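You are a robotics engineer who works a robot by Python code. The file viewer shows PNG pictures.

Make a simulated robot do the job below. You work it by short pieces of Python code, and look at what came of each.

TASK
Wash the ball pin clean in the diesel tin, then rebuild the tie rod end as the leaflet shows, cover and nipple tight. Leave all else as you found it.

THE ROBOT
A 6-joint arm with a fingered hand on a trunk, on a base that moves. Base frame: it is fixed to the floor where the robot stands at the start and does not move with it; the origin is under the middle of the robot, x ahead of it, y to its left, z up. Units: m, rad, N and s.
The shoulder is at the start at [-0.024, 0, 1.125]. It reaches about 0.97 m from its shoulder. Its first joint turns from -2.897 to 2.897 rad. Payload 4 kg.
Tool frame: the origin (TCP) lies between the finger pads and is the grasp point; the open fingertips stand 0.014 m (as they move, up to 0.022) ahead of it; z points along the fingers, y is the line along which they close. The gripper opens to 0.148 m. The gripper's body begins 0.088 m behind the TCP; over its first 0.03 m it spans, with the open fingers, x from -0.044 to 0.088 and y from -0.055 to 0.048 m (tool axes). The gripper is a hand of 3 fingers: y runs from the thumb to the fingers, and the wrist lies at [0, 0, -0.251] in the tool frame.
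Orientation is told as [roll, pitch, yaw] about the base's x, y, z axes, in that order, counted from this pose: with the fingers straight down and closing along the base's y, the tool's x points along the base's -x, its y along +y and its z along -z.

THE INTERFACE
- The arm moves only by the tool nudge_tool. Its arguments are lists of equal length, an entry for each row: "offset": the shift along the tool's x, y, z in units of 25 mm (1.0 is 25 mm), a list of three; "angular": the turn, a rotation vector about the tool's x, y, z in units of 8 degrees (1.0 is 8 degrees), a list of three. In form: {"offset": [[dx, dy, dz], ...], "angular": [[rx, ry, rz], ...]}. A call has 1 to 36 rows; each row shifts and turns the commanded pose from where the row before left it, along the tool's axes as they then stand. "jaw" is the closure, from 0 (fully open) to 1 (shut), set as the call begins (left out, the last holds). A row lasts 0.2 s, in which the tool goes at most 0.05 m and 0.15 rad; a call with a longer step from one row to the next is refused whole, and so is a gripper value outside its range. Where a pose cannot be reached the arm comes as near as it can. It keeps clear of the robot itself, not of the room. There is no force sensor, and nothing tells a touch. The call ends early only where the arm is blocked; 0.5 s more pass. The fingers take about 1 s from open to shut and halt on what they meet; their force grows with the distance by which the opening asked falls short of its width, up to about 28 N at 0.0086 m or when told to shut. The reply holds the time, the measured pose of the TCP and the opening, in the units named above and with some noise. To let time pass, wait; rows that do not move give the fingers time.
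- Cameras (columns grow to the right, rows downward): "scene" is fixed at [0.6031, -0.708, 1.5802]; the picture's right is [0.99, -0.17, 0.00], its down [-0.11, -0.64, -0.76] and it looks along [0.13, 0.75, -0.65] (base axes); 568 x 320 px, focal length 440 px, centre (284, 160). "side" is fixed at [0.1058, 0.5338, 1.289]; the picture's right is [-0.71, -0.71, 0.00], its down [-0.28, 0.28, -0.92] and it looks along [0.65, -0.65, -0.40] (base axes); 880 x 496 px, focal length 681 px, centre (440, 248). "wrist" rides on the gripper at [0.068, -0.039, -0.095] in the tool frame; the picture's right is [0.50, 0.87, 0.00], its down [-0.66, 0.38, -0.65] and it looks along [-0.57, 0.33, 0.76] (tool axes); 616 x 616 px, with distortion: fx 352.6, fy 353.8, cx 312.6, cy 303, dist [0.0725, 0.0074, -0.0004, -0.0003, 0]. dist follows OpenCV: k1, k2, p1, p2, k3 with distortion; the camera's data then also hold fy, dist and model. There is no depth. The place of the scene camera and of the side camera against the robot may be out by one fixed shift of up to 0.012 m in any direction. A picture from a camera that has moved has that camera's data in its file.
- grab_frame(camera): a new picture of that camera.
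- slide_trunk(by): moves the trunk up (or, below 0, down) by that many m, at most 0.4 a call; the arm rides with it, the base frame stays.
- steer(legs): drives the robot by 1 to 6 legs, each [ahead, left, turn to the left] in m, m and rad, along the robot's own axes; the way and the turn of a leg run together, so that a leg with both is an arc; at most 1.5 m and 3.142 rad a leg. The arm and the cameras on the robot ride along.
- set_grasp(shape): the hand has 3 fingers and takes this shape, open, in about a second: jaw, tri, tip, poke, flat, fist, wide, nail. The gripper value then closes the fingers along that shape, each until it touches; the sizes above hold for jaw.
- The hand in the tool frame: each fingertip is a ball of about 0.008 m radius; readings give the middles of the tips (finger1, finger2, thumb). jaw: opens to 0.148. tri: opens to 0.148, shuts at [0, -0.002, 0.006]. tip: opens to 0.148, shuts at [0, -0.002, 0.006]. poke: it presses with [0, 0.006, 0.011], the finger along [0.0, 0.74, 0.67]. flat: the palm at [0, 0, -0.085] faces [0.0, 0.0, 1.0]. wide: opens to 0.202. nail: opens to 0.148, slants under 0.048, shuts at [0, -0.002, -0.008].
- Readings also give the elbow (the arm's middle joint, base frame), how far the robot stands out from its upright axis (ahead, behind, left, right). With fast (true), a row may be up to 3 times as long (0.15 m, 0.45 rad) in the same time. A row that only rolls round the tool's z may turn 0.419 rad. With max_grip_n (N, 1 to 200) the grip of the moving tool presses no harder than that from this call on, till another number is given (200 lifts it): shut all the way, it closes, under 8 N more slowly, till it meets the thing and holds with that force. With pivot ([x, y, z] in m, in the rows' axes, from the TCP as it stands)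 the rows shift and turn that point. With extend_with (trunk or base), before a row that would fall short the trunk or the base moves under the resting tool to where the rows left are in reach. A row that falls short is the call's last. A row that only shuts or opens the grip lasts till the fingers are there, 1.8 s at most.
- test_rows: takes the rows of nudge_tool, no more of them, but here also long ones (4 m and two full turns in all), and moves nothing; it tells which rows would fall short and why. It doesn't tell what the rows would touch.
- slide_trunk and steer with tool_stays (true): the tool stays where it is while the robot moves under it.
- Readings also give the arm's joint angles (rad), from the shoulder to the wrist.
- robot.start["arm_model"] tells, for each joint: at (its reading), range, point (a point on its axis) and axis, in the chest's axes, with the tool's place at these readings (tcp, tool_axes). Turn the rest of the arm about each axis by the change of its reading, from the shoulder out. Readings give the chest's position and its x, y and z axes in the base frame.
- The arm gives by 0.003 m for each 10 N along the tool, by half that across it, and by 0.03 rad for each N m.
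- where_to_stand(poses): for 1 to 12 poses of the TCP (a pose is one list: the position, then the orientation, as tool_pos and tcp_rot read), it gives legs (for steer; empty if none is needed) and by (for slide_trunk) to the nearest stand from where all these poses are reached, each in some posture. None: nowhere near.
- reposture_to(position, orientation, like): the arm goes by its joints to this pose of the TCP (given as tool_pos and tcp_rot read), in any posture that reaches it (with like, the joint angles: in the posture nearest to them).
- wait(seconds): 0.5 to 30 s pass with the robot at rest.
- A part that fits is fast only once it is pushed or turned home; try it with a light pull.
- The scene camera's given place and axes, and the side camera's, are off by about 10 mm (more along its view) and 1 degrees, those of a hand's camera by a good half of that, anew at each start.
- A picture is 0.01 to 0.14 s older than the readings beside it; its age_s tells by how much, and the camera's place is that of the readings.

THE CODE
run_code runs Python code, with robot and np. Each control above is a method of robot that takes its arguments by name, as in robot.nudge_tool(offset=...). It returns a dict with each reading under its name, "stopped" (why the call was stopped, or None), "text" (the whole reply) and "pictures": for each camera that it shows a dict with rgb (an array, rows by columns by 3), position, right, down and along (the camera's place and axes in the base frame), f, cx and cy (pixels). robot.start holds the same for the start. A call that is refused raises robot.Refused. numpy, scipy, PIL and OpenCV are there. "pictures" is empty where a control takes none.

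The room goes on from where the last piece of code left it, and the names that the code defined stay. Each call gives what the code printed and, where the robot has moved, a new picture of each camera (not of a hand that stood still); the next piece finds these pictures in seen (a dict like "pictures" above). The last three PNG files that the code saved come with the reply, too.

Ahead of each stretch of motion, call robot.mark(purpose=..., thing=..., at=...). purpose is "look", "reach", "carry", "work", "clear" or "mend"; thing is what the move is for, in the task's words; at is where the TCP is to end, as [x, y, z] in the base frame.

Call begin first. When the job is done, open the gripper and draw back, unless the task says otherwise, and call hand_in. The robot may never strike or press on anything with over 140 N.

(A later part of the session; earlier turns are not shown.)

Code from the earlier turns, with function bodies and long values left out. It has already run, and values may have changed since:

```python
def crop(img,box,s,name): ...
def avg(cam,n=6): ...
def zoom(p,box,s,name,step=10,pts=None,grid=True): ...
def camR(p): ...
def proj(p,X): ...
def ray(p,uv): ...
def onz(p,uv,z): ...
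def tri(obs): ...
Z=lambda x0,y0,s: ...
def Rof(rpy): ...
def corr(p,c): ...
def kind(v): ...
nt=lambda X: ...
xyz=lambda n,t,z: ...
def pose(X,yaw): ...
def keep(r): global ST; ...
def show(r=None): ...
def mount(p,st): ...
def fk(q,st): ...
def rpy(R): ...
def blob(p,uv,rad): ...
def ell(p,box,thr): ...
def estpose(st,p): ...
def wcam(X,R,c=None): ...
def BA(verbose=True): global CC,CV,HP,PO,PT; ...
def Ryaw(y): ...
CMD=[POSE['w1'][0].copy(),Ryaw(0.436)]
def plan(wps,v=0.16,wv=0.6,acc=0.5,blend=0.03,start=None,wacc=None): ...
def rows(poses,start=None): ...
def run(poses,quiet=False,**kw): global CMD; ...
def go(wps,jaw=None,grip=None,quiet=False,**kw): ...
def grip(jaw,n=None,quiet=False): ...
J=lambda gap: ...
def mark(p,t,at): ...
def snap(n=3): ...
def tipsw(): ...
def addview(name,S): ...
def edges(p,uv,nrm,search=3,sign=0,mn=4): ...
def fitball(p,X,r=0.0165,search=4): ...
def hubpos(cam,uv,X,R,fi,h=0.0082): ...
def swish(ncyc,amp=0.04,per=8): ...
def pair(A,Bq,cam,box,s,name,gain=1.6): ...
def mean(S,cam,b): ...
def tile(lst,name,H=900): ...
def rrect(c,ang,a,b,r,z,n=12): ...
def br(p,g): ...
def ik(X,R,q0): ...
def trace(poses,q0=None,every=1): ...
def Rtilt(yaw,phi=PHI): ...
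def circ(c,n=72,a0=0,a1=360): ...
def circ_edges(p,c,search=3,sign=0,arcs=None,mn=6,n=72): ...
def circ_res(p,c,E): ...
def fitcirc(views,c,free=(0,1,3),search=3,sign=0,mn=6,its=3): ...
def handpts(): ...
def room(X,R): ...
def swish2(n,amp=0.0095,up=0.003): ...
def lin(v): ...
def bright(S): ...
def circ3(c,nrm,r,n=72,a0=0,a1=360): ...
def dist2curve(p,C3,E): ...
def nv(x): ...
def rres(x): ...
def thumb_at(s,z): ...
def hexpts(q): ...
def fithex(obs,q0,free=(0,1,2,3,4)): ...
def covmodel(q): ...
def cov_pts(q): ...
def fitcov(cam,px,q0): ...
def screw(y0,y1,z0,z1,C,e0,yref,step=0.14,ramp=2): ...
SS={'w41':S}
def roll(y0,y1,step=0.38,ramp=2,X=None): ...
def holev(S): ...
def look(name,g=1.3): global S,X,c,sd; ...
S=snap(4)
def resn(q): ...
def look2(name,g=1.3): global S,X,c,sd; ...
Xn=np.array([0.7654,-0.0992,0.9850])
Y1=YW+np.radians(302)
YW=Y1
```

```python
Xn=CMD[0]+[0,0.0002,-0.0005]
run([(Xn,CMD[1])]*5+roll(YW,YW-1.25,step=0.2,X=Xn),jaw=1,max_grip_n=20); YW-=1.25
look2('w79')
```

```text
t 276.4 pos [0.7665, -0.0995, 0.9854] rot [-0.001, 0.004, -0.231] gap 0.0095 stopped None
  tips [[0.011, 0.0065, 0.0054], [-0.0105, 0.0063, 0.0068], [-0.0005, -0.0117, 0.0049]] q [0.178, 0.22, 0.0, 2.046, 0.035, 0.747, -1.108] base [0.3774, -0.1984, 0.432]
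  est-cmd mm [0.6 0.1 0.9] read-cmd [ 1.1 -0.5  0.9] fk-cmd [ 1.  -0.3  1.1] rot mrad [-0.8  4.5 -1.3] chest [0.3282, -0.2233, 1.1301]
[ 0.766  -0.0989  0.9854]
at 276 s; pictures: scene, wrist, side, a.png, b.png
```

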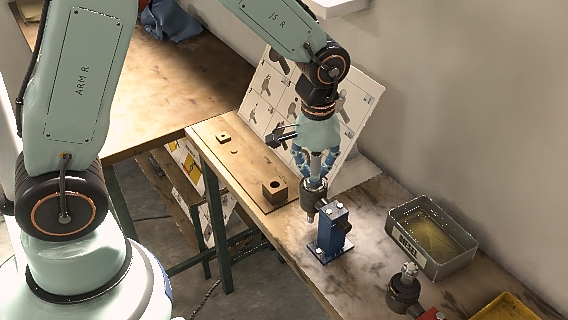

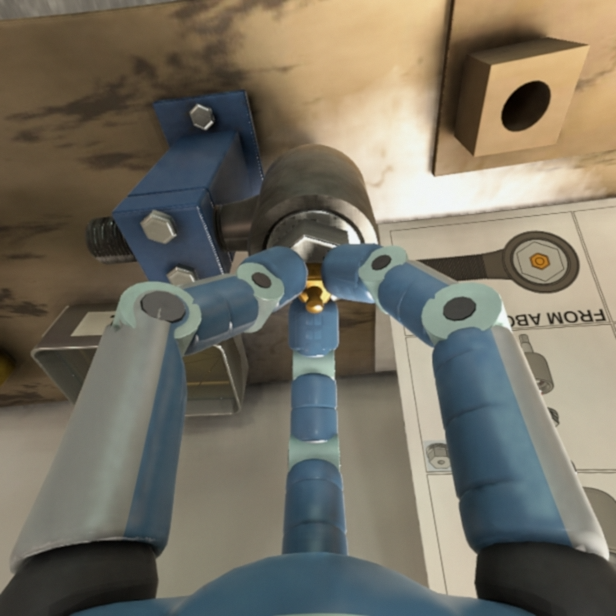

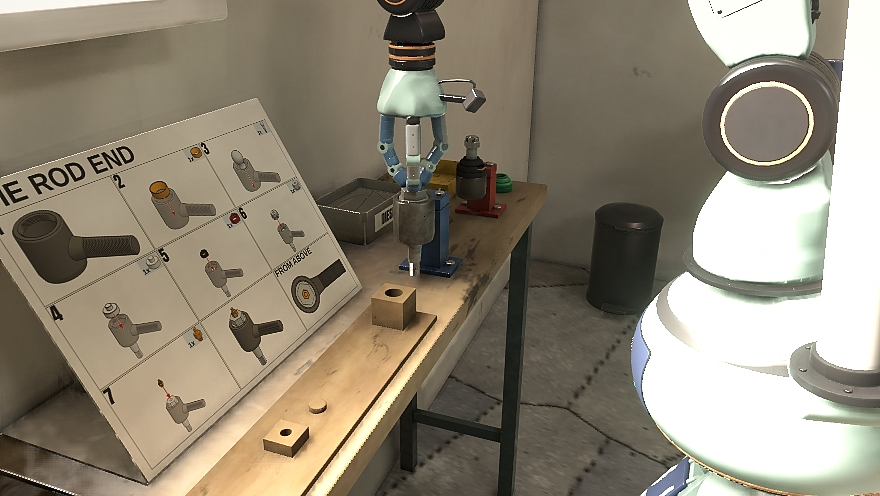

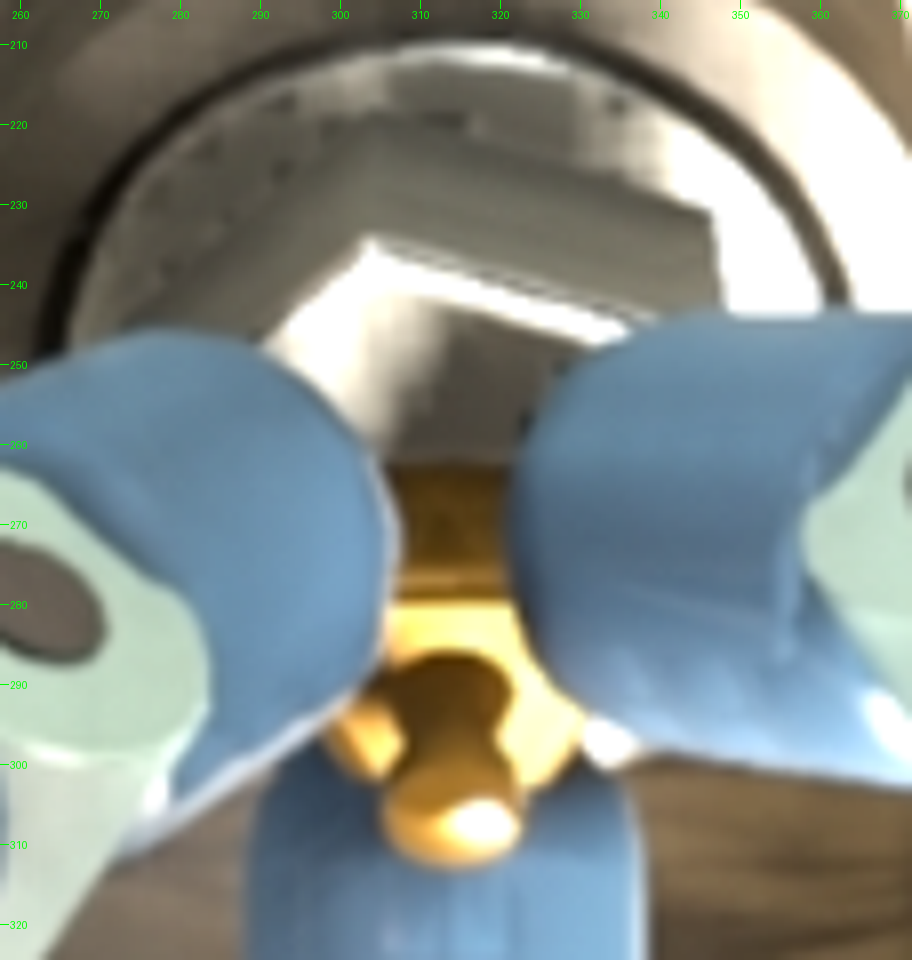

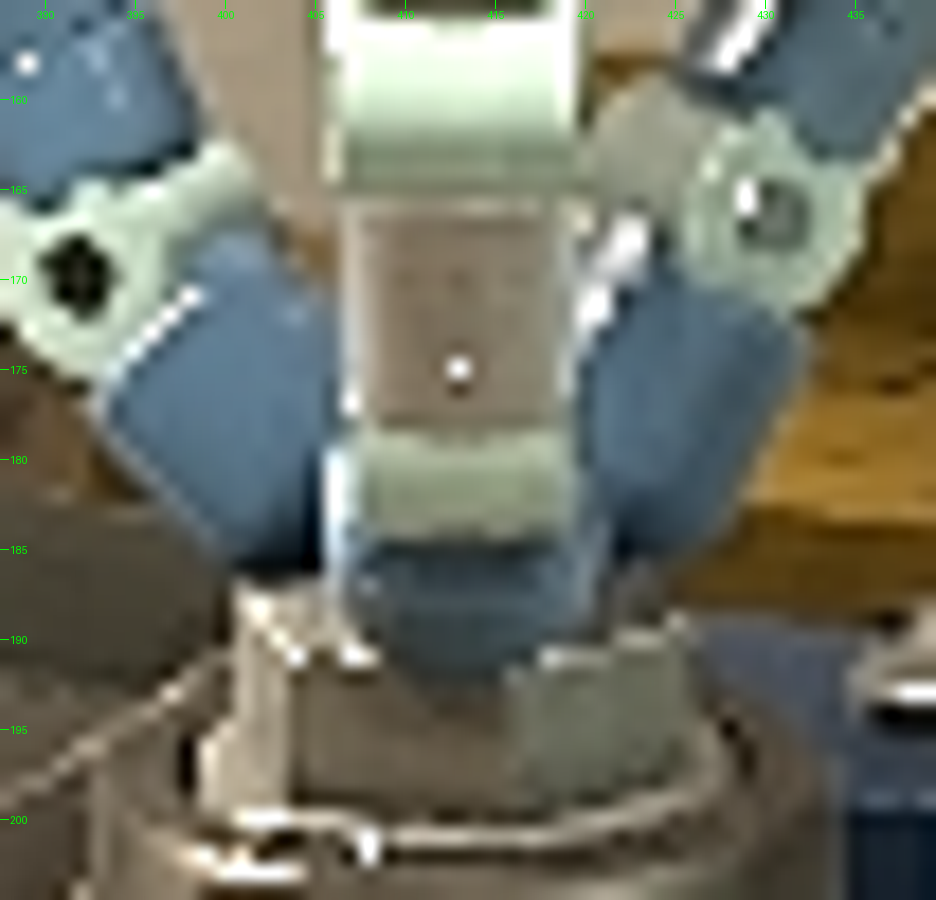

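```python
Xn=CMD[0]+[0,0,-0.0002]
run([(Xn,CMD[1])]+roll(YW,YW-1.8,step=0.2,X=Xn)); YW-=1.8
look2('w80')
```

```text
t 279.2 pos [0.7661, -0.0996, 0.9852] rot [0.005, -0.003, -2.038] gap 0.0093 stopped None
  tips [[0.0096, 0.0056, 0.0059], [-0.0098, 0.0054, 0.0051], [-0.0005, -0.0117, 0.0049]] q [0.175, 0.218, 0.0, 2.051, 0.026, 0.74, 0.709] base [0.3774, -0.1983, 0.432]
  est-cmd mm [-0.1 -0.5  0.7] read-cmd [ 0.7 -0.6  0.9] fk-cmd [ 0.4 -0.6  1. ] rot mrad [ -4.8  -3.  -10.1] chest [0.3279, -0.2233, 1.1301]
[ 0.7653 -0.0995  0.985 ]
at 279 s; pictures: scene, wrist, side, a.png, b.png
```

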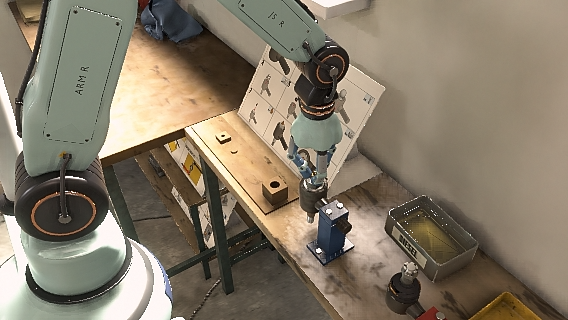

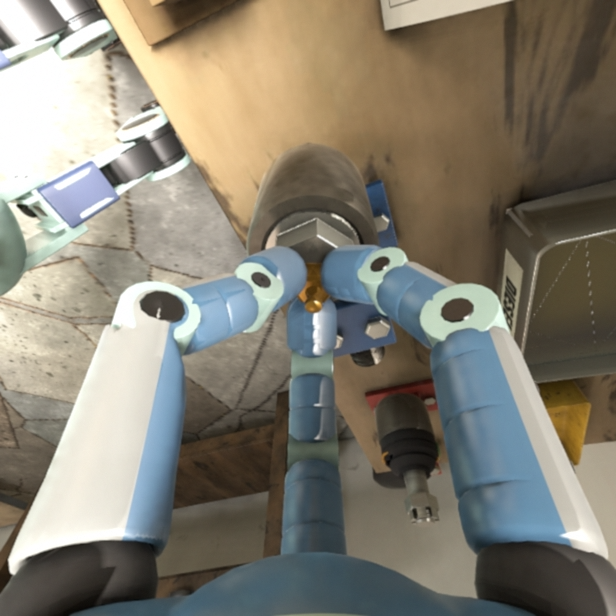

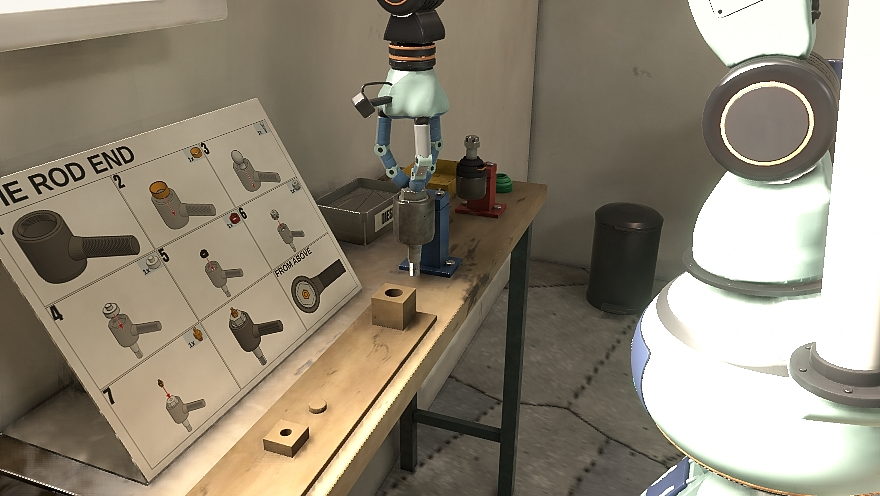

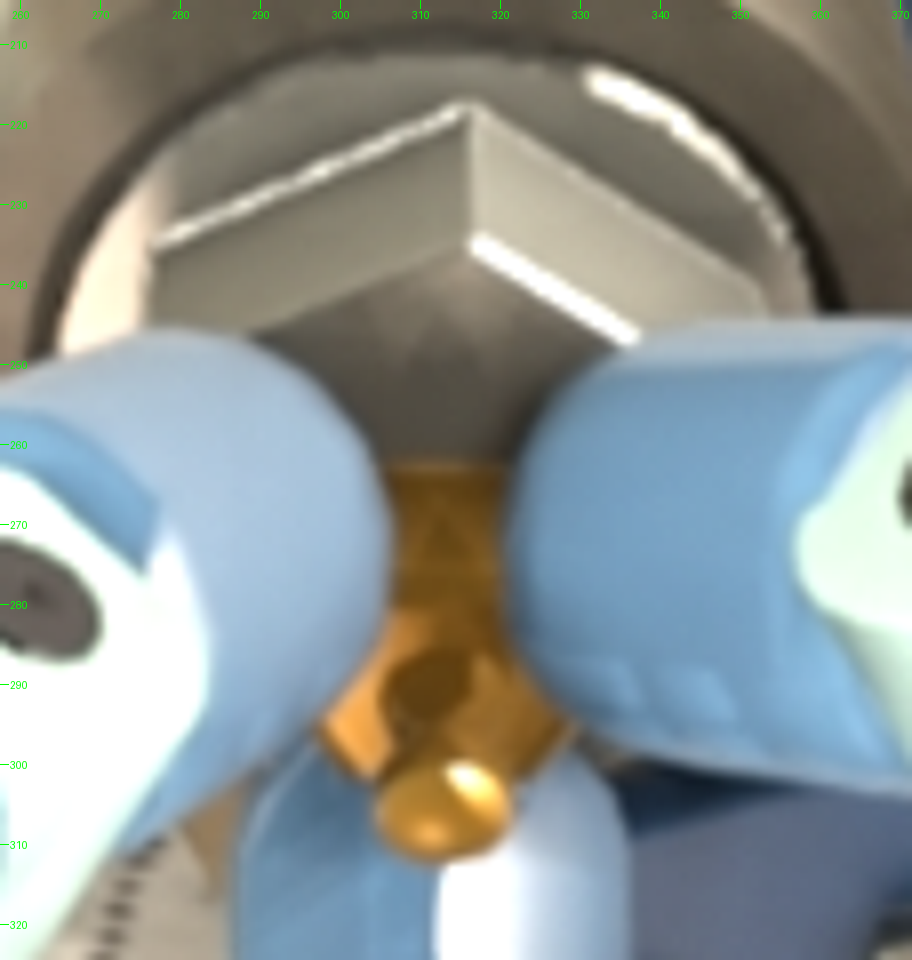

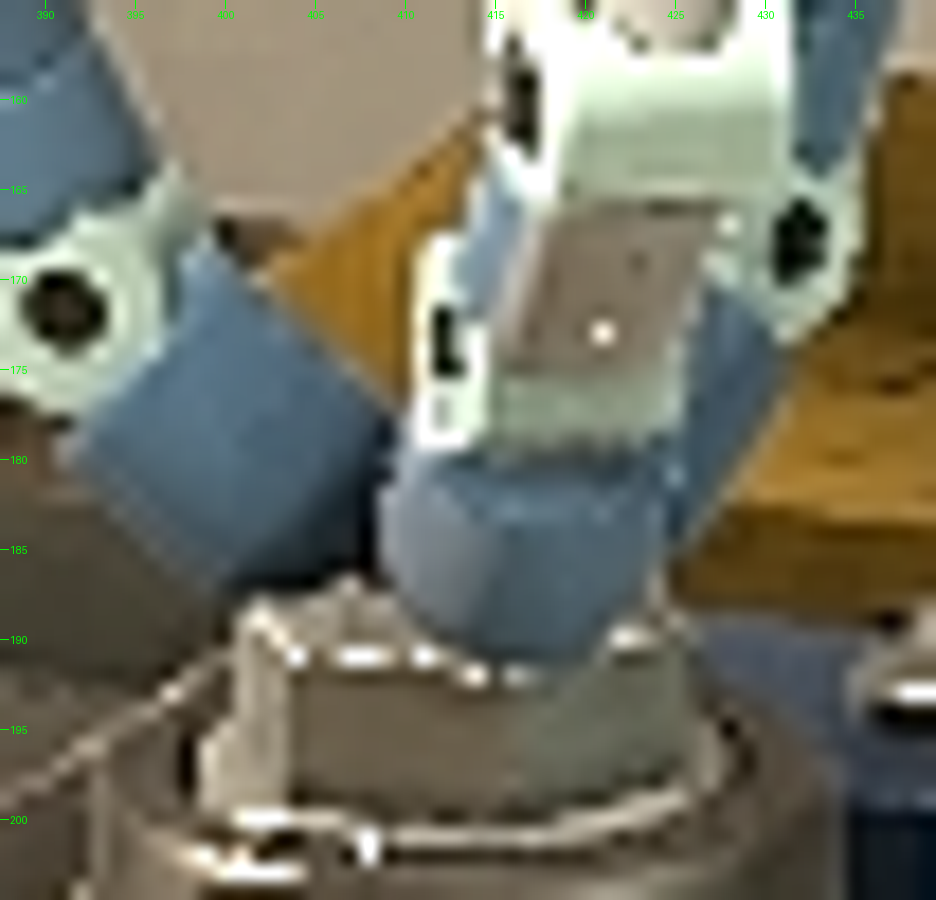

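```python
run(roll(YW,YW-0.72,step=0.08,ramp=1),max_grip_n=26); YW-=0.72
look2('w81')
```

```text
t 281.6 pos [0.7663, -0.0979, 0.9848] rot [0.003, -0.004, -2.753] gap 0.0093 stopped None
  tips [[0.0096, 0.0056, 0.0059], [-0.0097, 0.0062, 0.0059], [-0.0005, -0.0117, 0.0049]] q [0.175, 0.22, 0.0, 2.047, 0.028, 0.747, 1.424] base [0.3775, -0.1983, 0.432]
  est-cmd mm [0.6 1.1 0.5] read-cmd [0.9 1.1 0.5] fk-cmd [ 0.4 -0.2  1. ] rot mrad [-4.7  2.4 -4.3] chest [0.3282, -0.2232, 1.1301]
[ 0.766  -0.0979  0.9848]
at 282 s; pictures: scene, wrist, side, a.png, b.png
```

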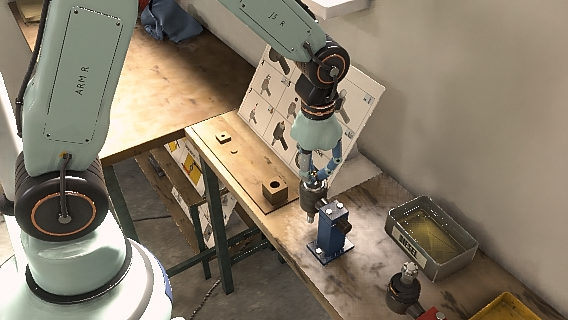

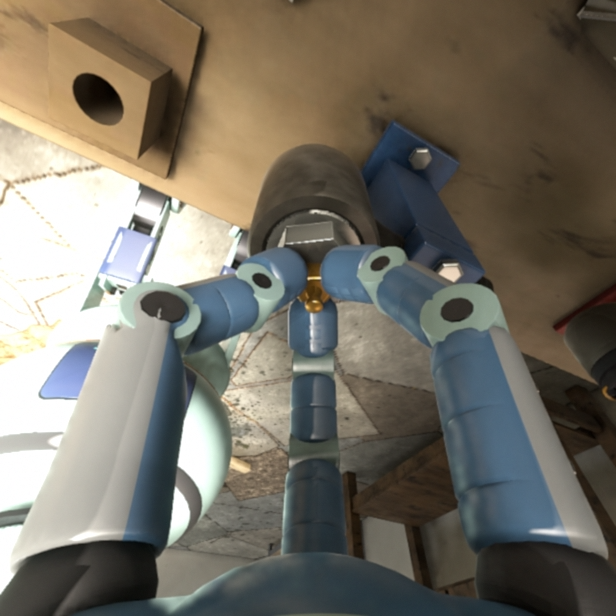

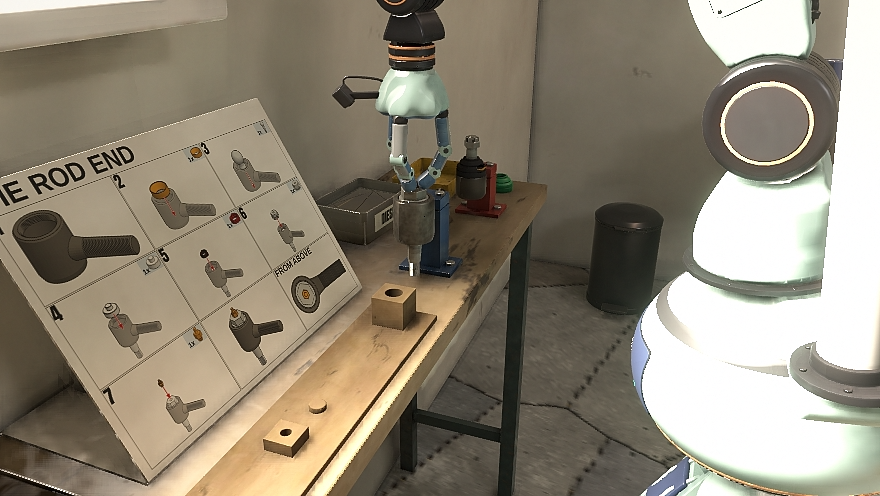

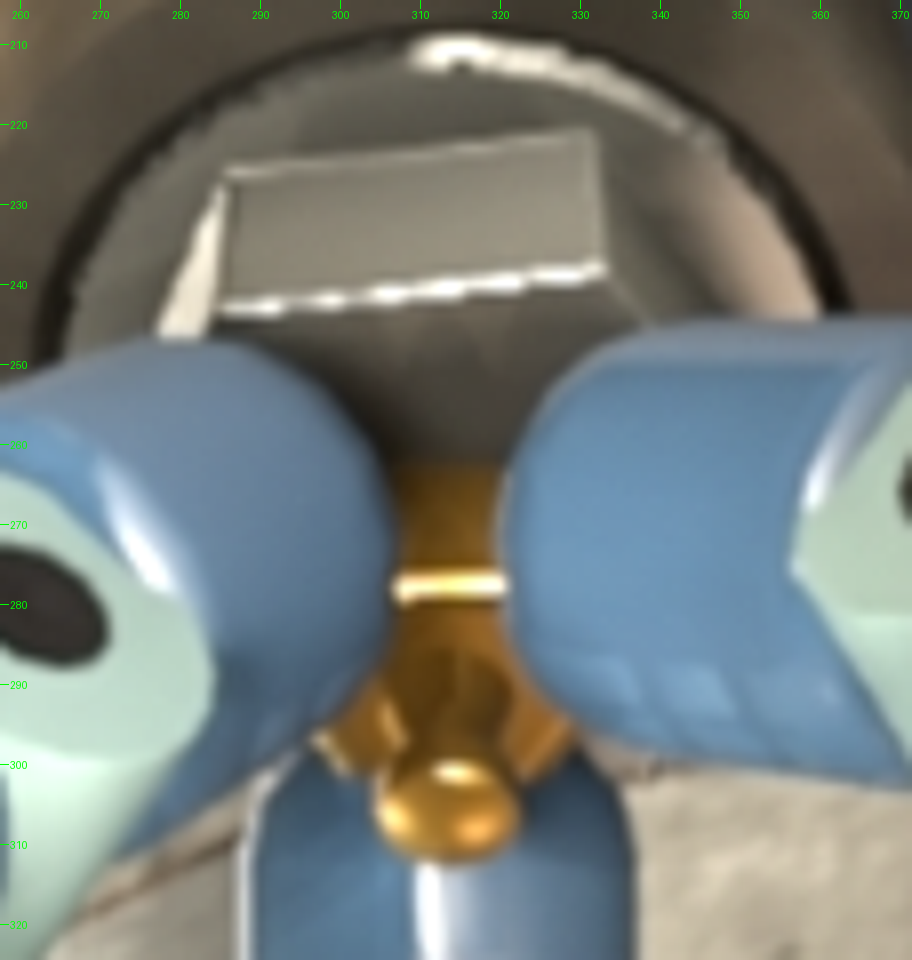

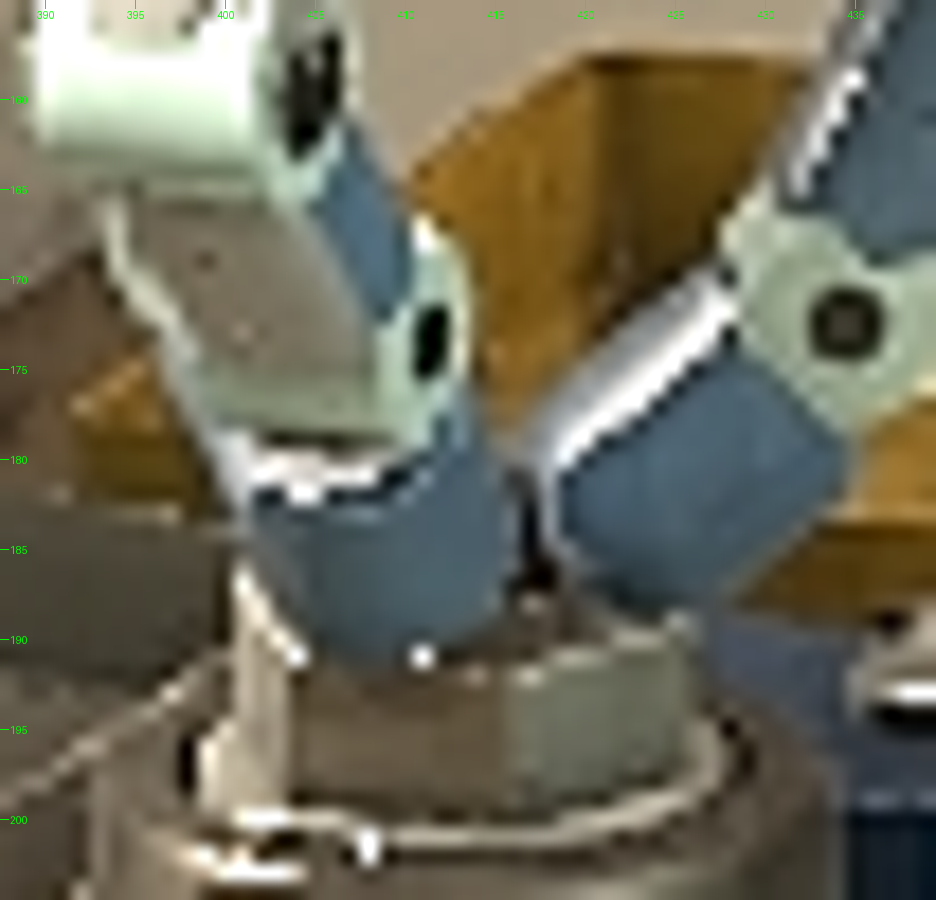

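```python
run(roll(YW,YW-0.75,step=0.12,ramp=1)); YW-=0.75
look2('w82',1.5)
```

```text
t 283.9 pos [0.7663, -0.0978, 0.9848] rot [0.005, 0.0, 2.783] gap 0.0093 stopped None
  tips [[0.0096, 0.0056, 0.0059], [-0.0097, 0.0062, 0.0059], [-0.0005, -0.0117, 0.0049]] q [0.176, 0.22, 0.0, 2.047, 0.03, 0.747, 2.169] base [0.3775, -0.1984, 0.432]
  est-cmd mm [0.1 1.3 0.6] read-cmd [0.9 1.2 0.5] fk-cmd [ 0.5 -0.3  1. ] rot mrad [-4.1  1.6 -1.4] chest [0.3282, -0.2232, 1.1301]
[ 0.7655 -0.0977  0.9849]
at 284 s; pictures: scene, wrist, side, a.png, b.png
```

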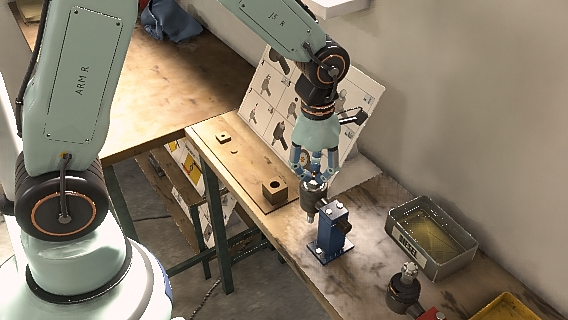

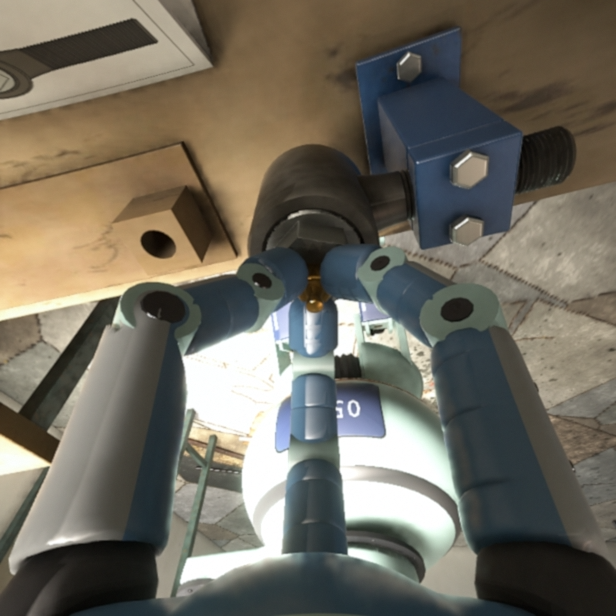

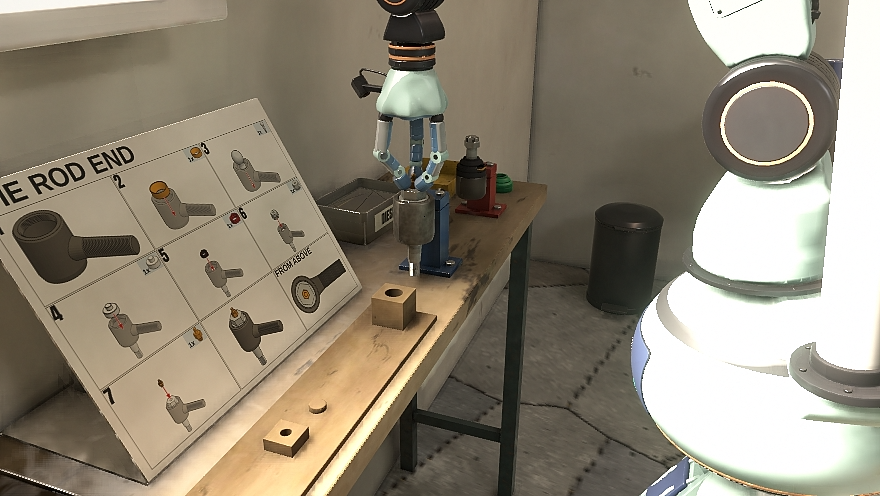

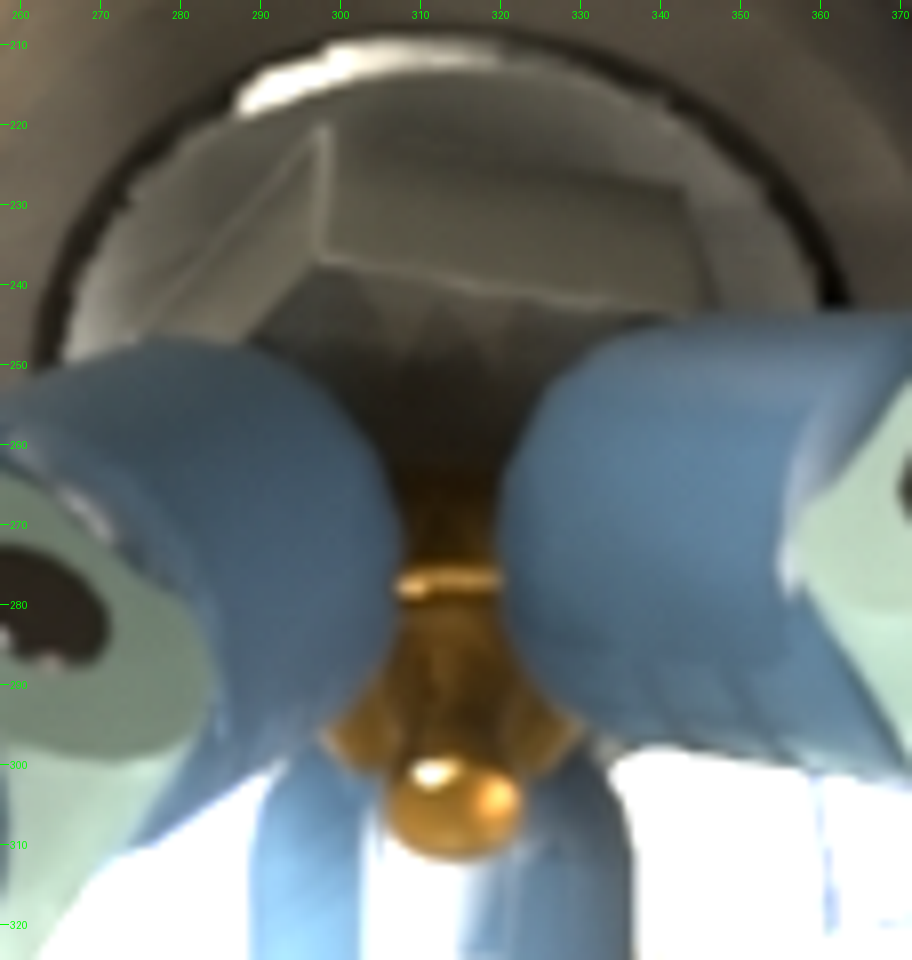

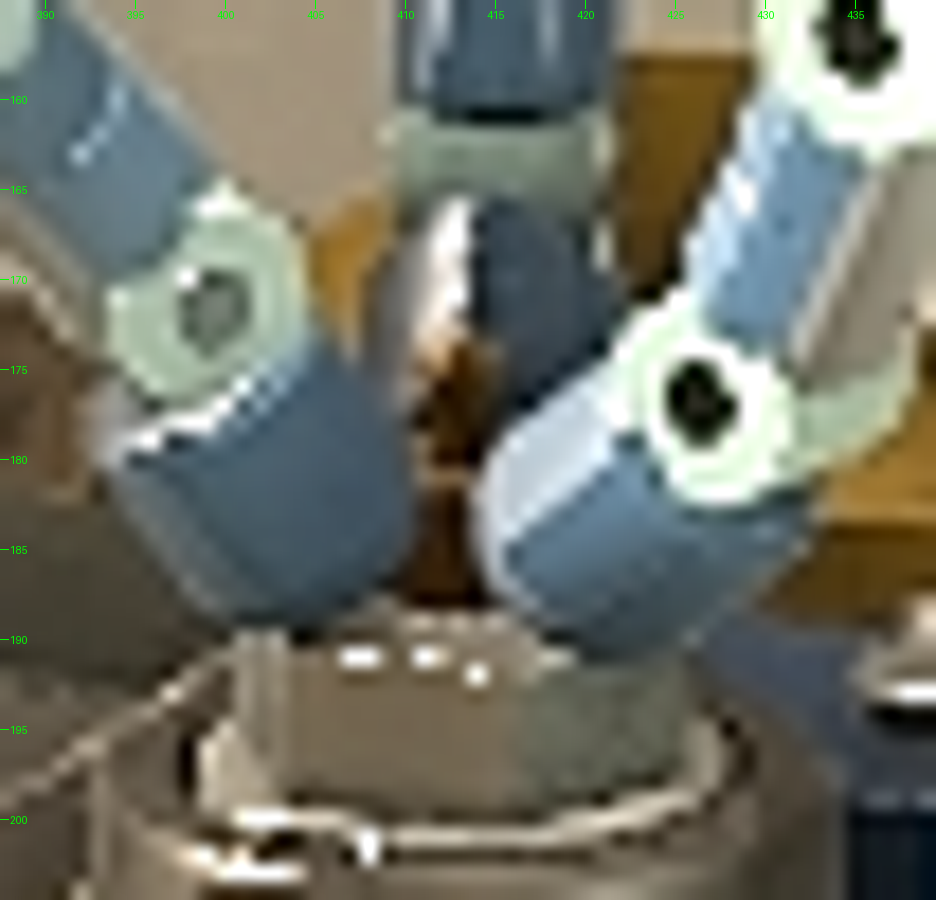

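```python
run(roll(YW,-4.25,step=0.12,ramp=1)); YW=-4.25
look2('w83',1.8)
```

```text
t 285.8 pos [0.7664, -0.0978, 0.9849] rot [0.005, 0.001, 2.033] gap 0.0093 stopped None
  tips [[0.0096, 0.0056, 0.0059], [-0.01, 0.0044, 0.0062], [-0.0005, -0.0117, 0.0049]] q [0.176, 0.222, 0.0, 2.046, 0.028, 0.75, 2.918] base [0.3775, -0.1984, 0.432]
  est-cmd mm [0.1 1.3 0.3] read-cmd [1.  1.2 0.6] fk-cmd [ 0.2 -0.8  0.4] rot mrad [-4.6  4.4  0.8] chest [0.3284, -0.2232, 1.1301]
[ 0.7655 -0.0977  0.9846]
at 286 s; pictures: scene, wrist, side, a.png, b.png
```

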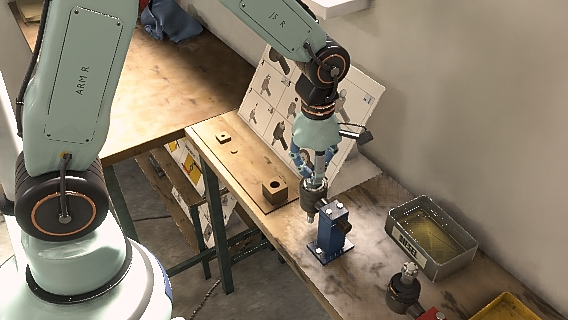

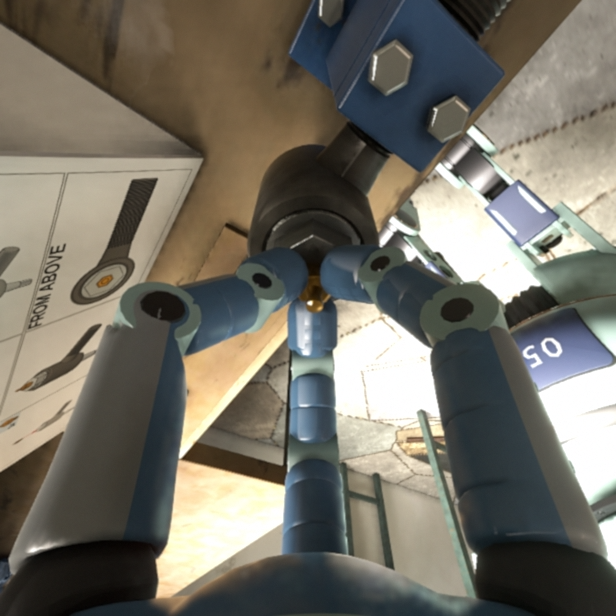

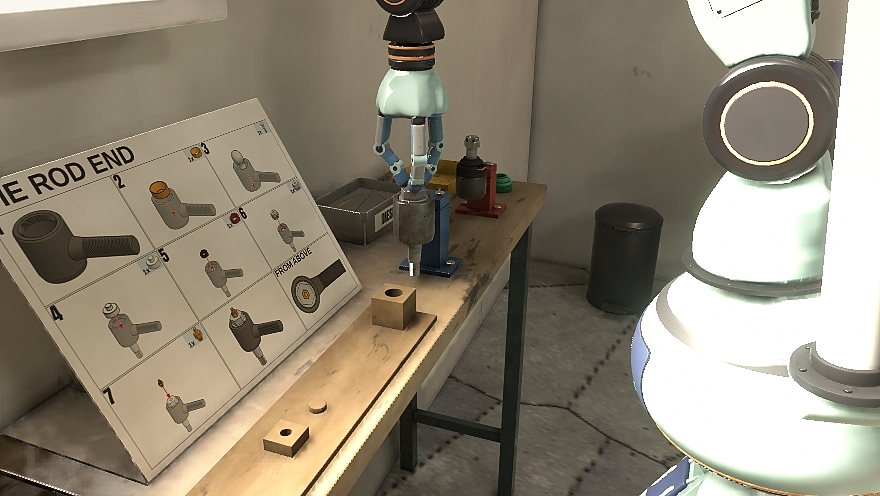

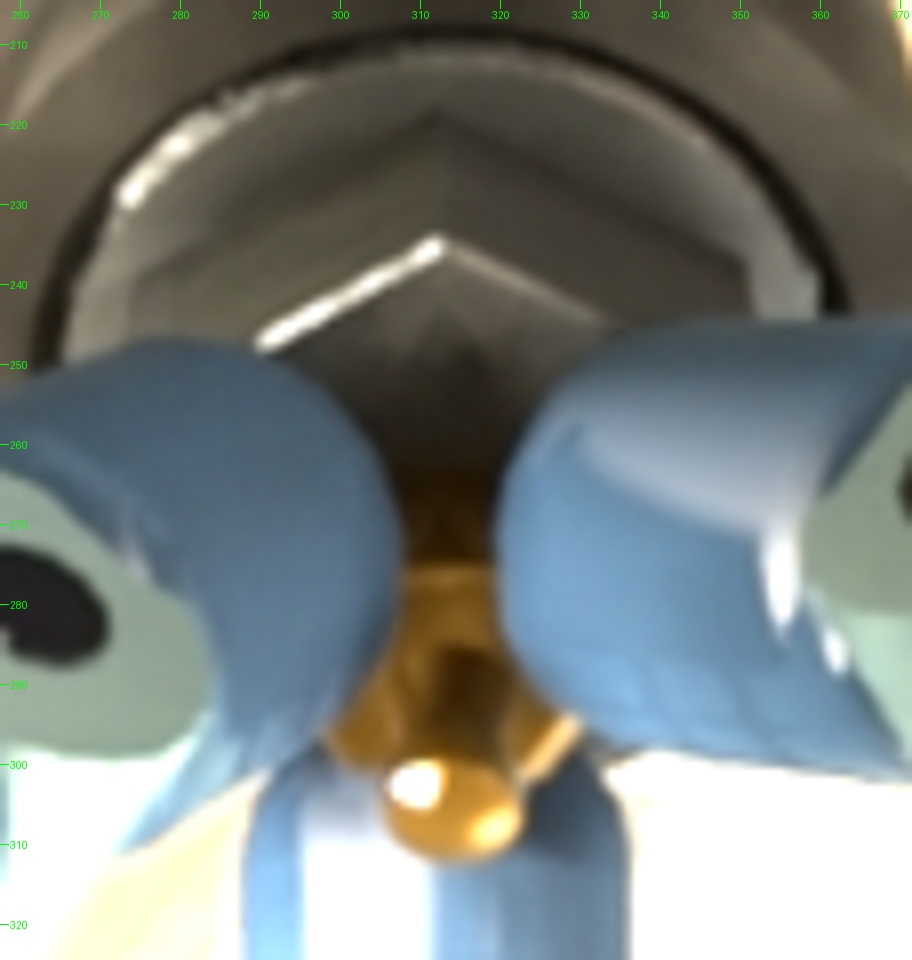

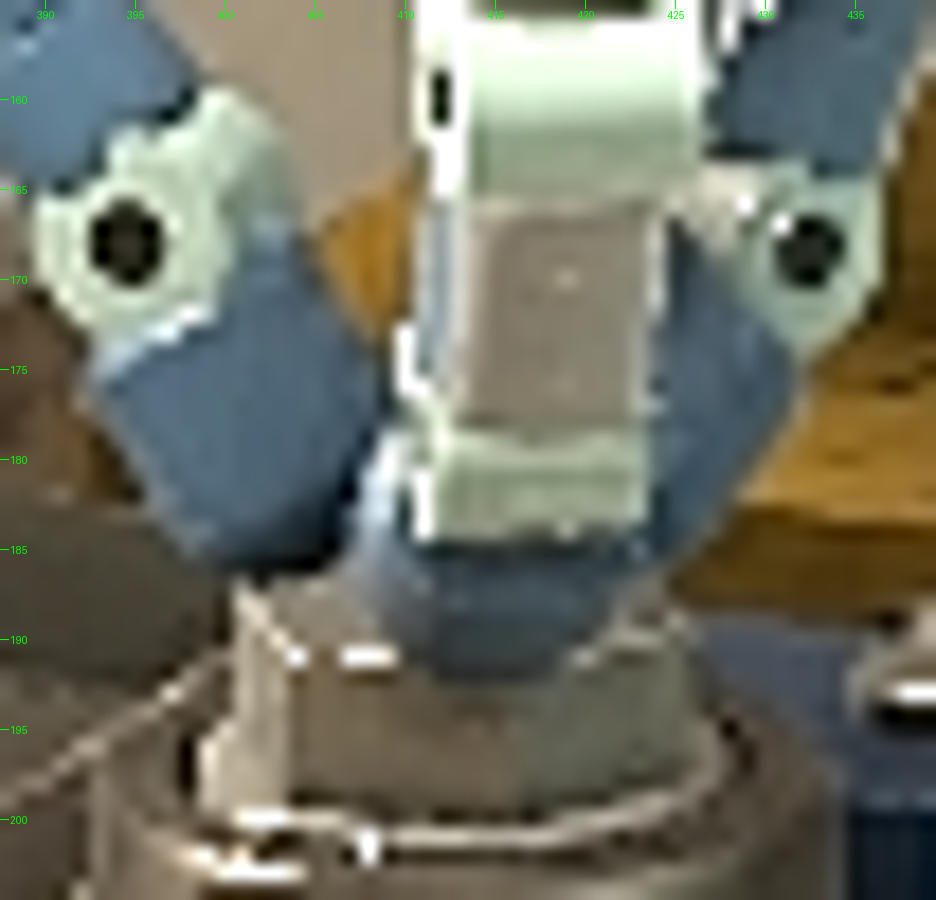

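```python
Xn=np.array([0.7654,-0.0992,0.9848]); Y1=YW+np.radians(302)
run([(Xn,CMD[1])]*3+roll(YW,Y1,X=Xn),jaw=J(0.026)); YW=Y1
look2('w84')
pair(SS['w74'],[SS['w78'],S],'side',(398,165,430,197),14,'c.png',1.4)
```

```text
t 291.2 pos [0.7663, -0.0993, 0.9858] rot [0.0, 0.001, 1.015] gap 0.0278 stopped None
  tips [[0.0182, 0.0102, 0.0051], [-0.0181, 0.0102, 0.0061], [-0.0003, -0.021, 0.0043]] q [0.176, 0.218, 0.0, 2.047, 0.031, 0.745, -2.351] base [0.3775, -0.1984, 0.432]
  est-cmd mm [1.2 1.  0.5] read-cmd [ 0.9 -0.1  1. ] fk-cmd [1.1 0.2 1.4] rot mrad [-1.6 -0.5 -4.8] chest [0.3281, -0.2233, 1.1301]
[ 0.7666 -0.0982  0.9853]
at 291 s; pictures: scene, wrist, side, a.png, b.png, c.png
```

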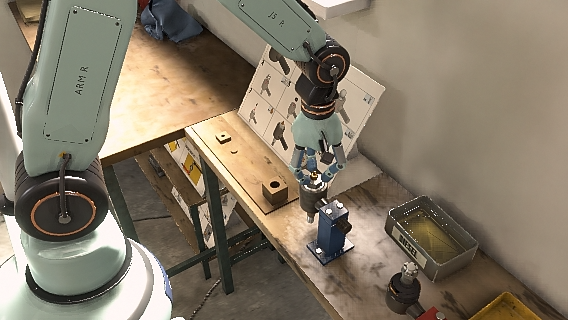

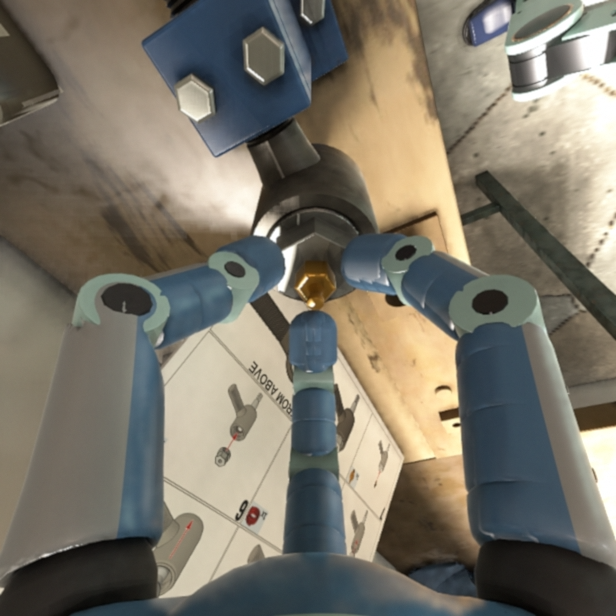

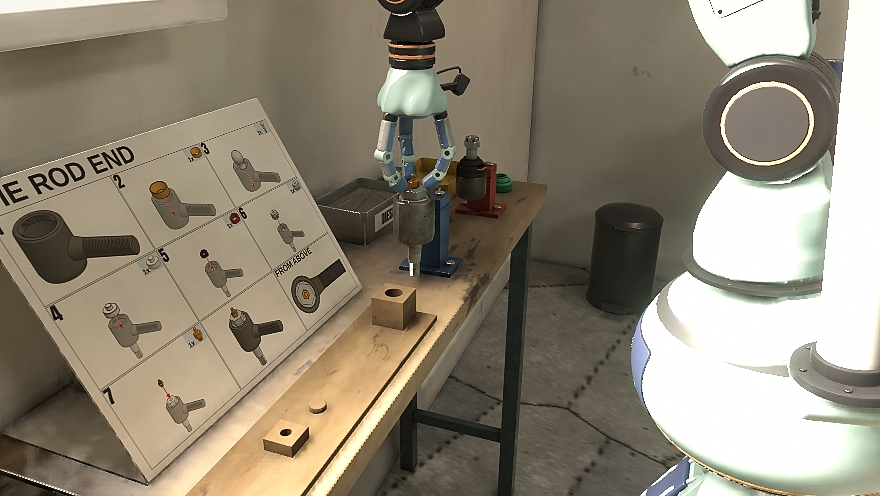

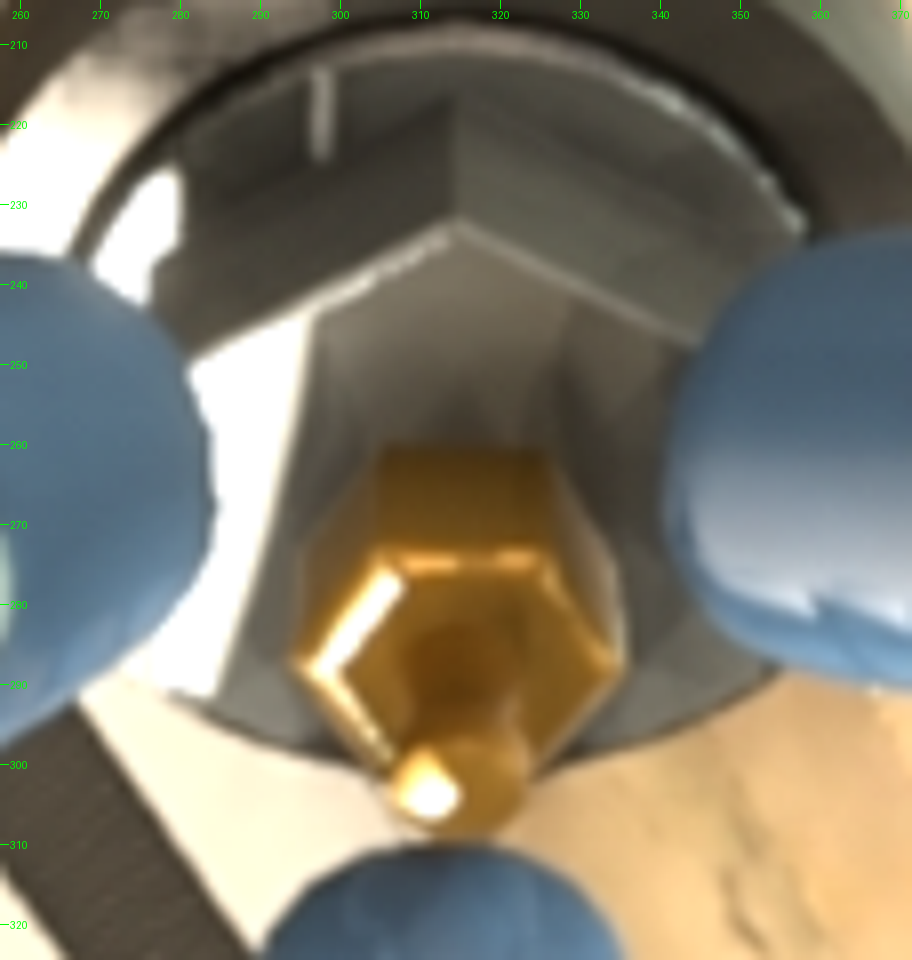

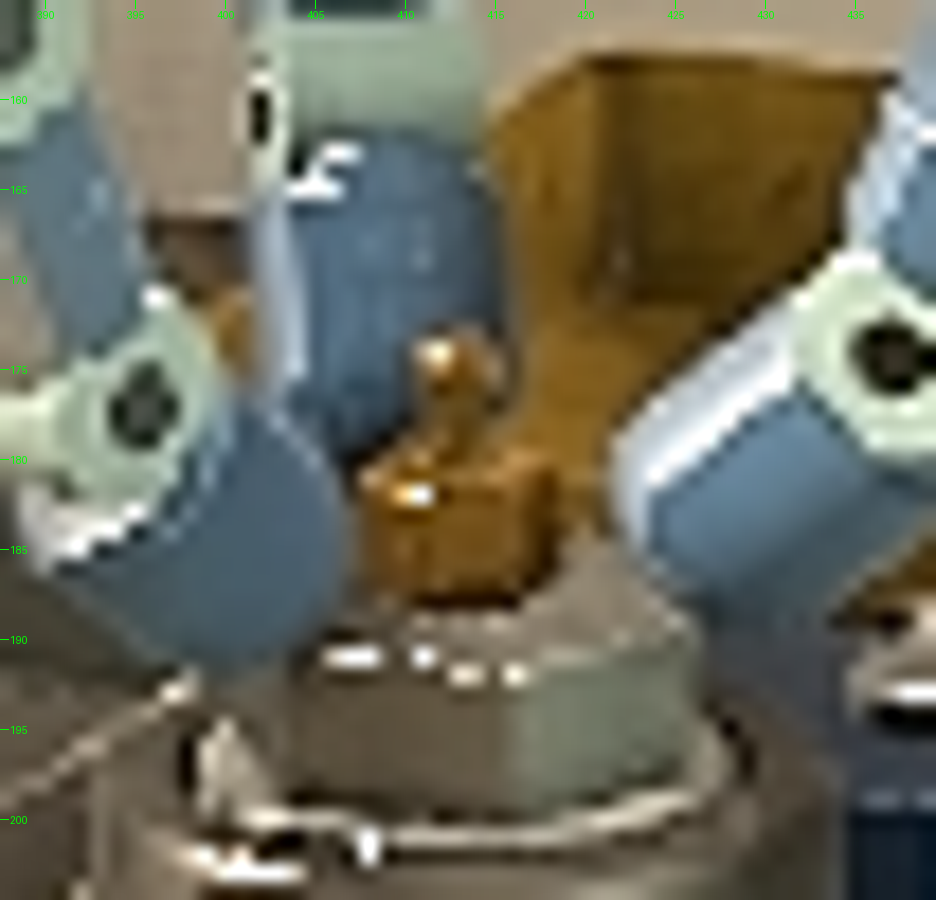

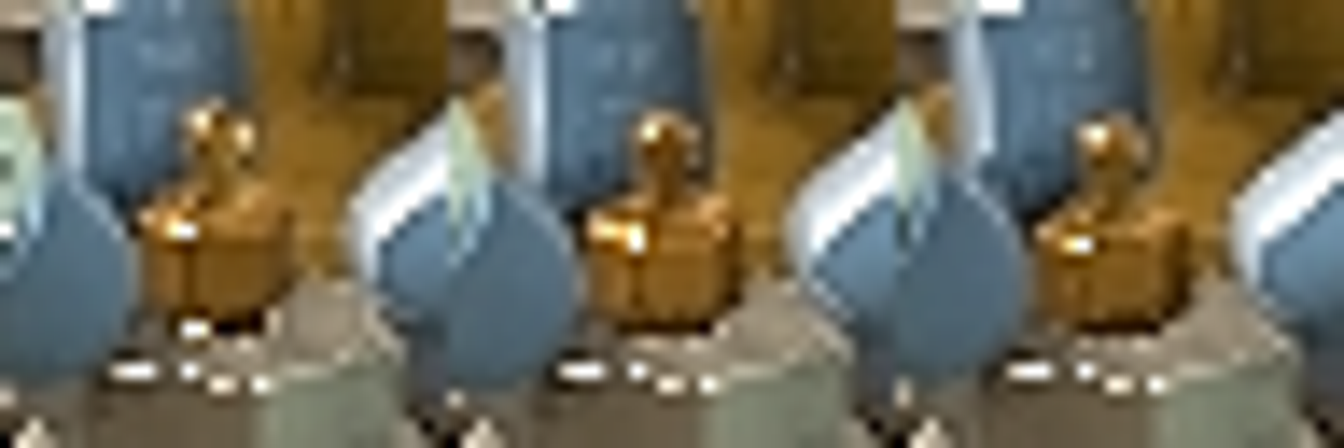

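```python
Xn=CMD[0]+[-0.0003,0.0001,-0.0006]
run([(Xn,CMD[1])]*5+roll(YW,YW-1.6,step=0.2,X=Xn),jaw=1,max_grip_n=22); YW-=1.6
look2('w85')
```

```text
t 295.6 pos [0.7659, -0.0977, 0.9839] rot [-0.004, -0.003, -0.587] gap 0.0129 stopped None
  tips [[0.0094, 0.0054, 0.0053], [-0.0101, 0.0058, 0.0043], [0.0004, -0.0116, 0.004]] q [0.175, 0.222, 0.0, 2.046, 0.026, 0.745, -0.742] base [0.3774, -0.1984, 0.432]
  est-cmd mm [1.4 1.3 0.1] read-cmd [ 0.8  1.4 -0.3] fk-cmd [ 1.5 -0.3  0.6] rot mrad [-5.7  0.4 -7.3] chest [0.3281, -0.2233, 1.1301]
[ 0.7665 -0.0978  0.9843]
at 296 s; pictures: scene, wrist, side, a.png, b.png
```

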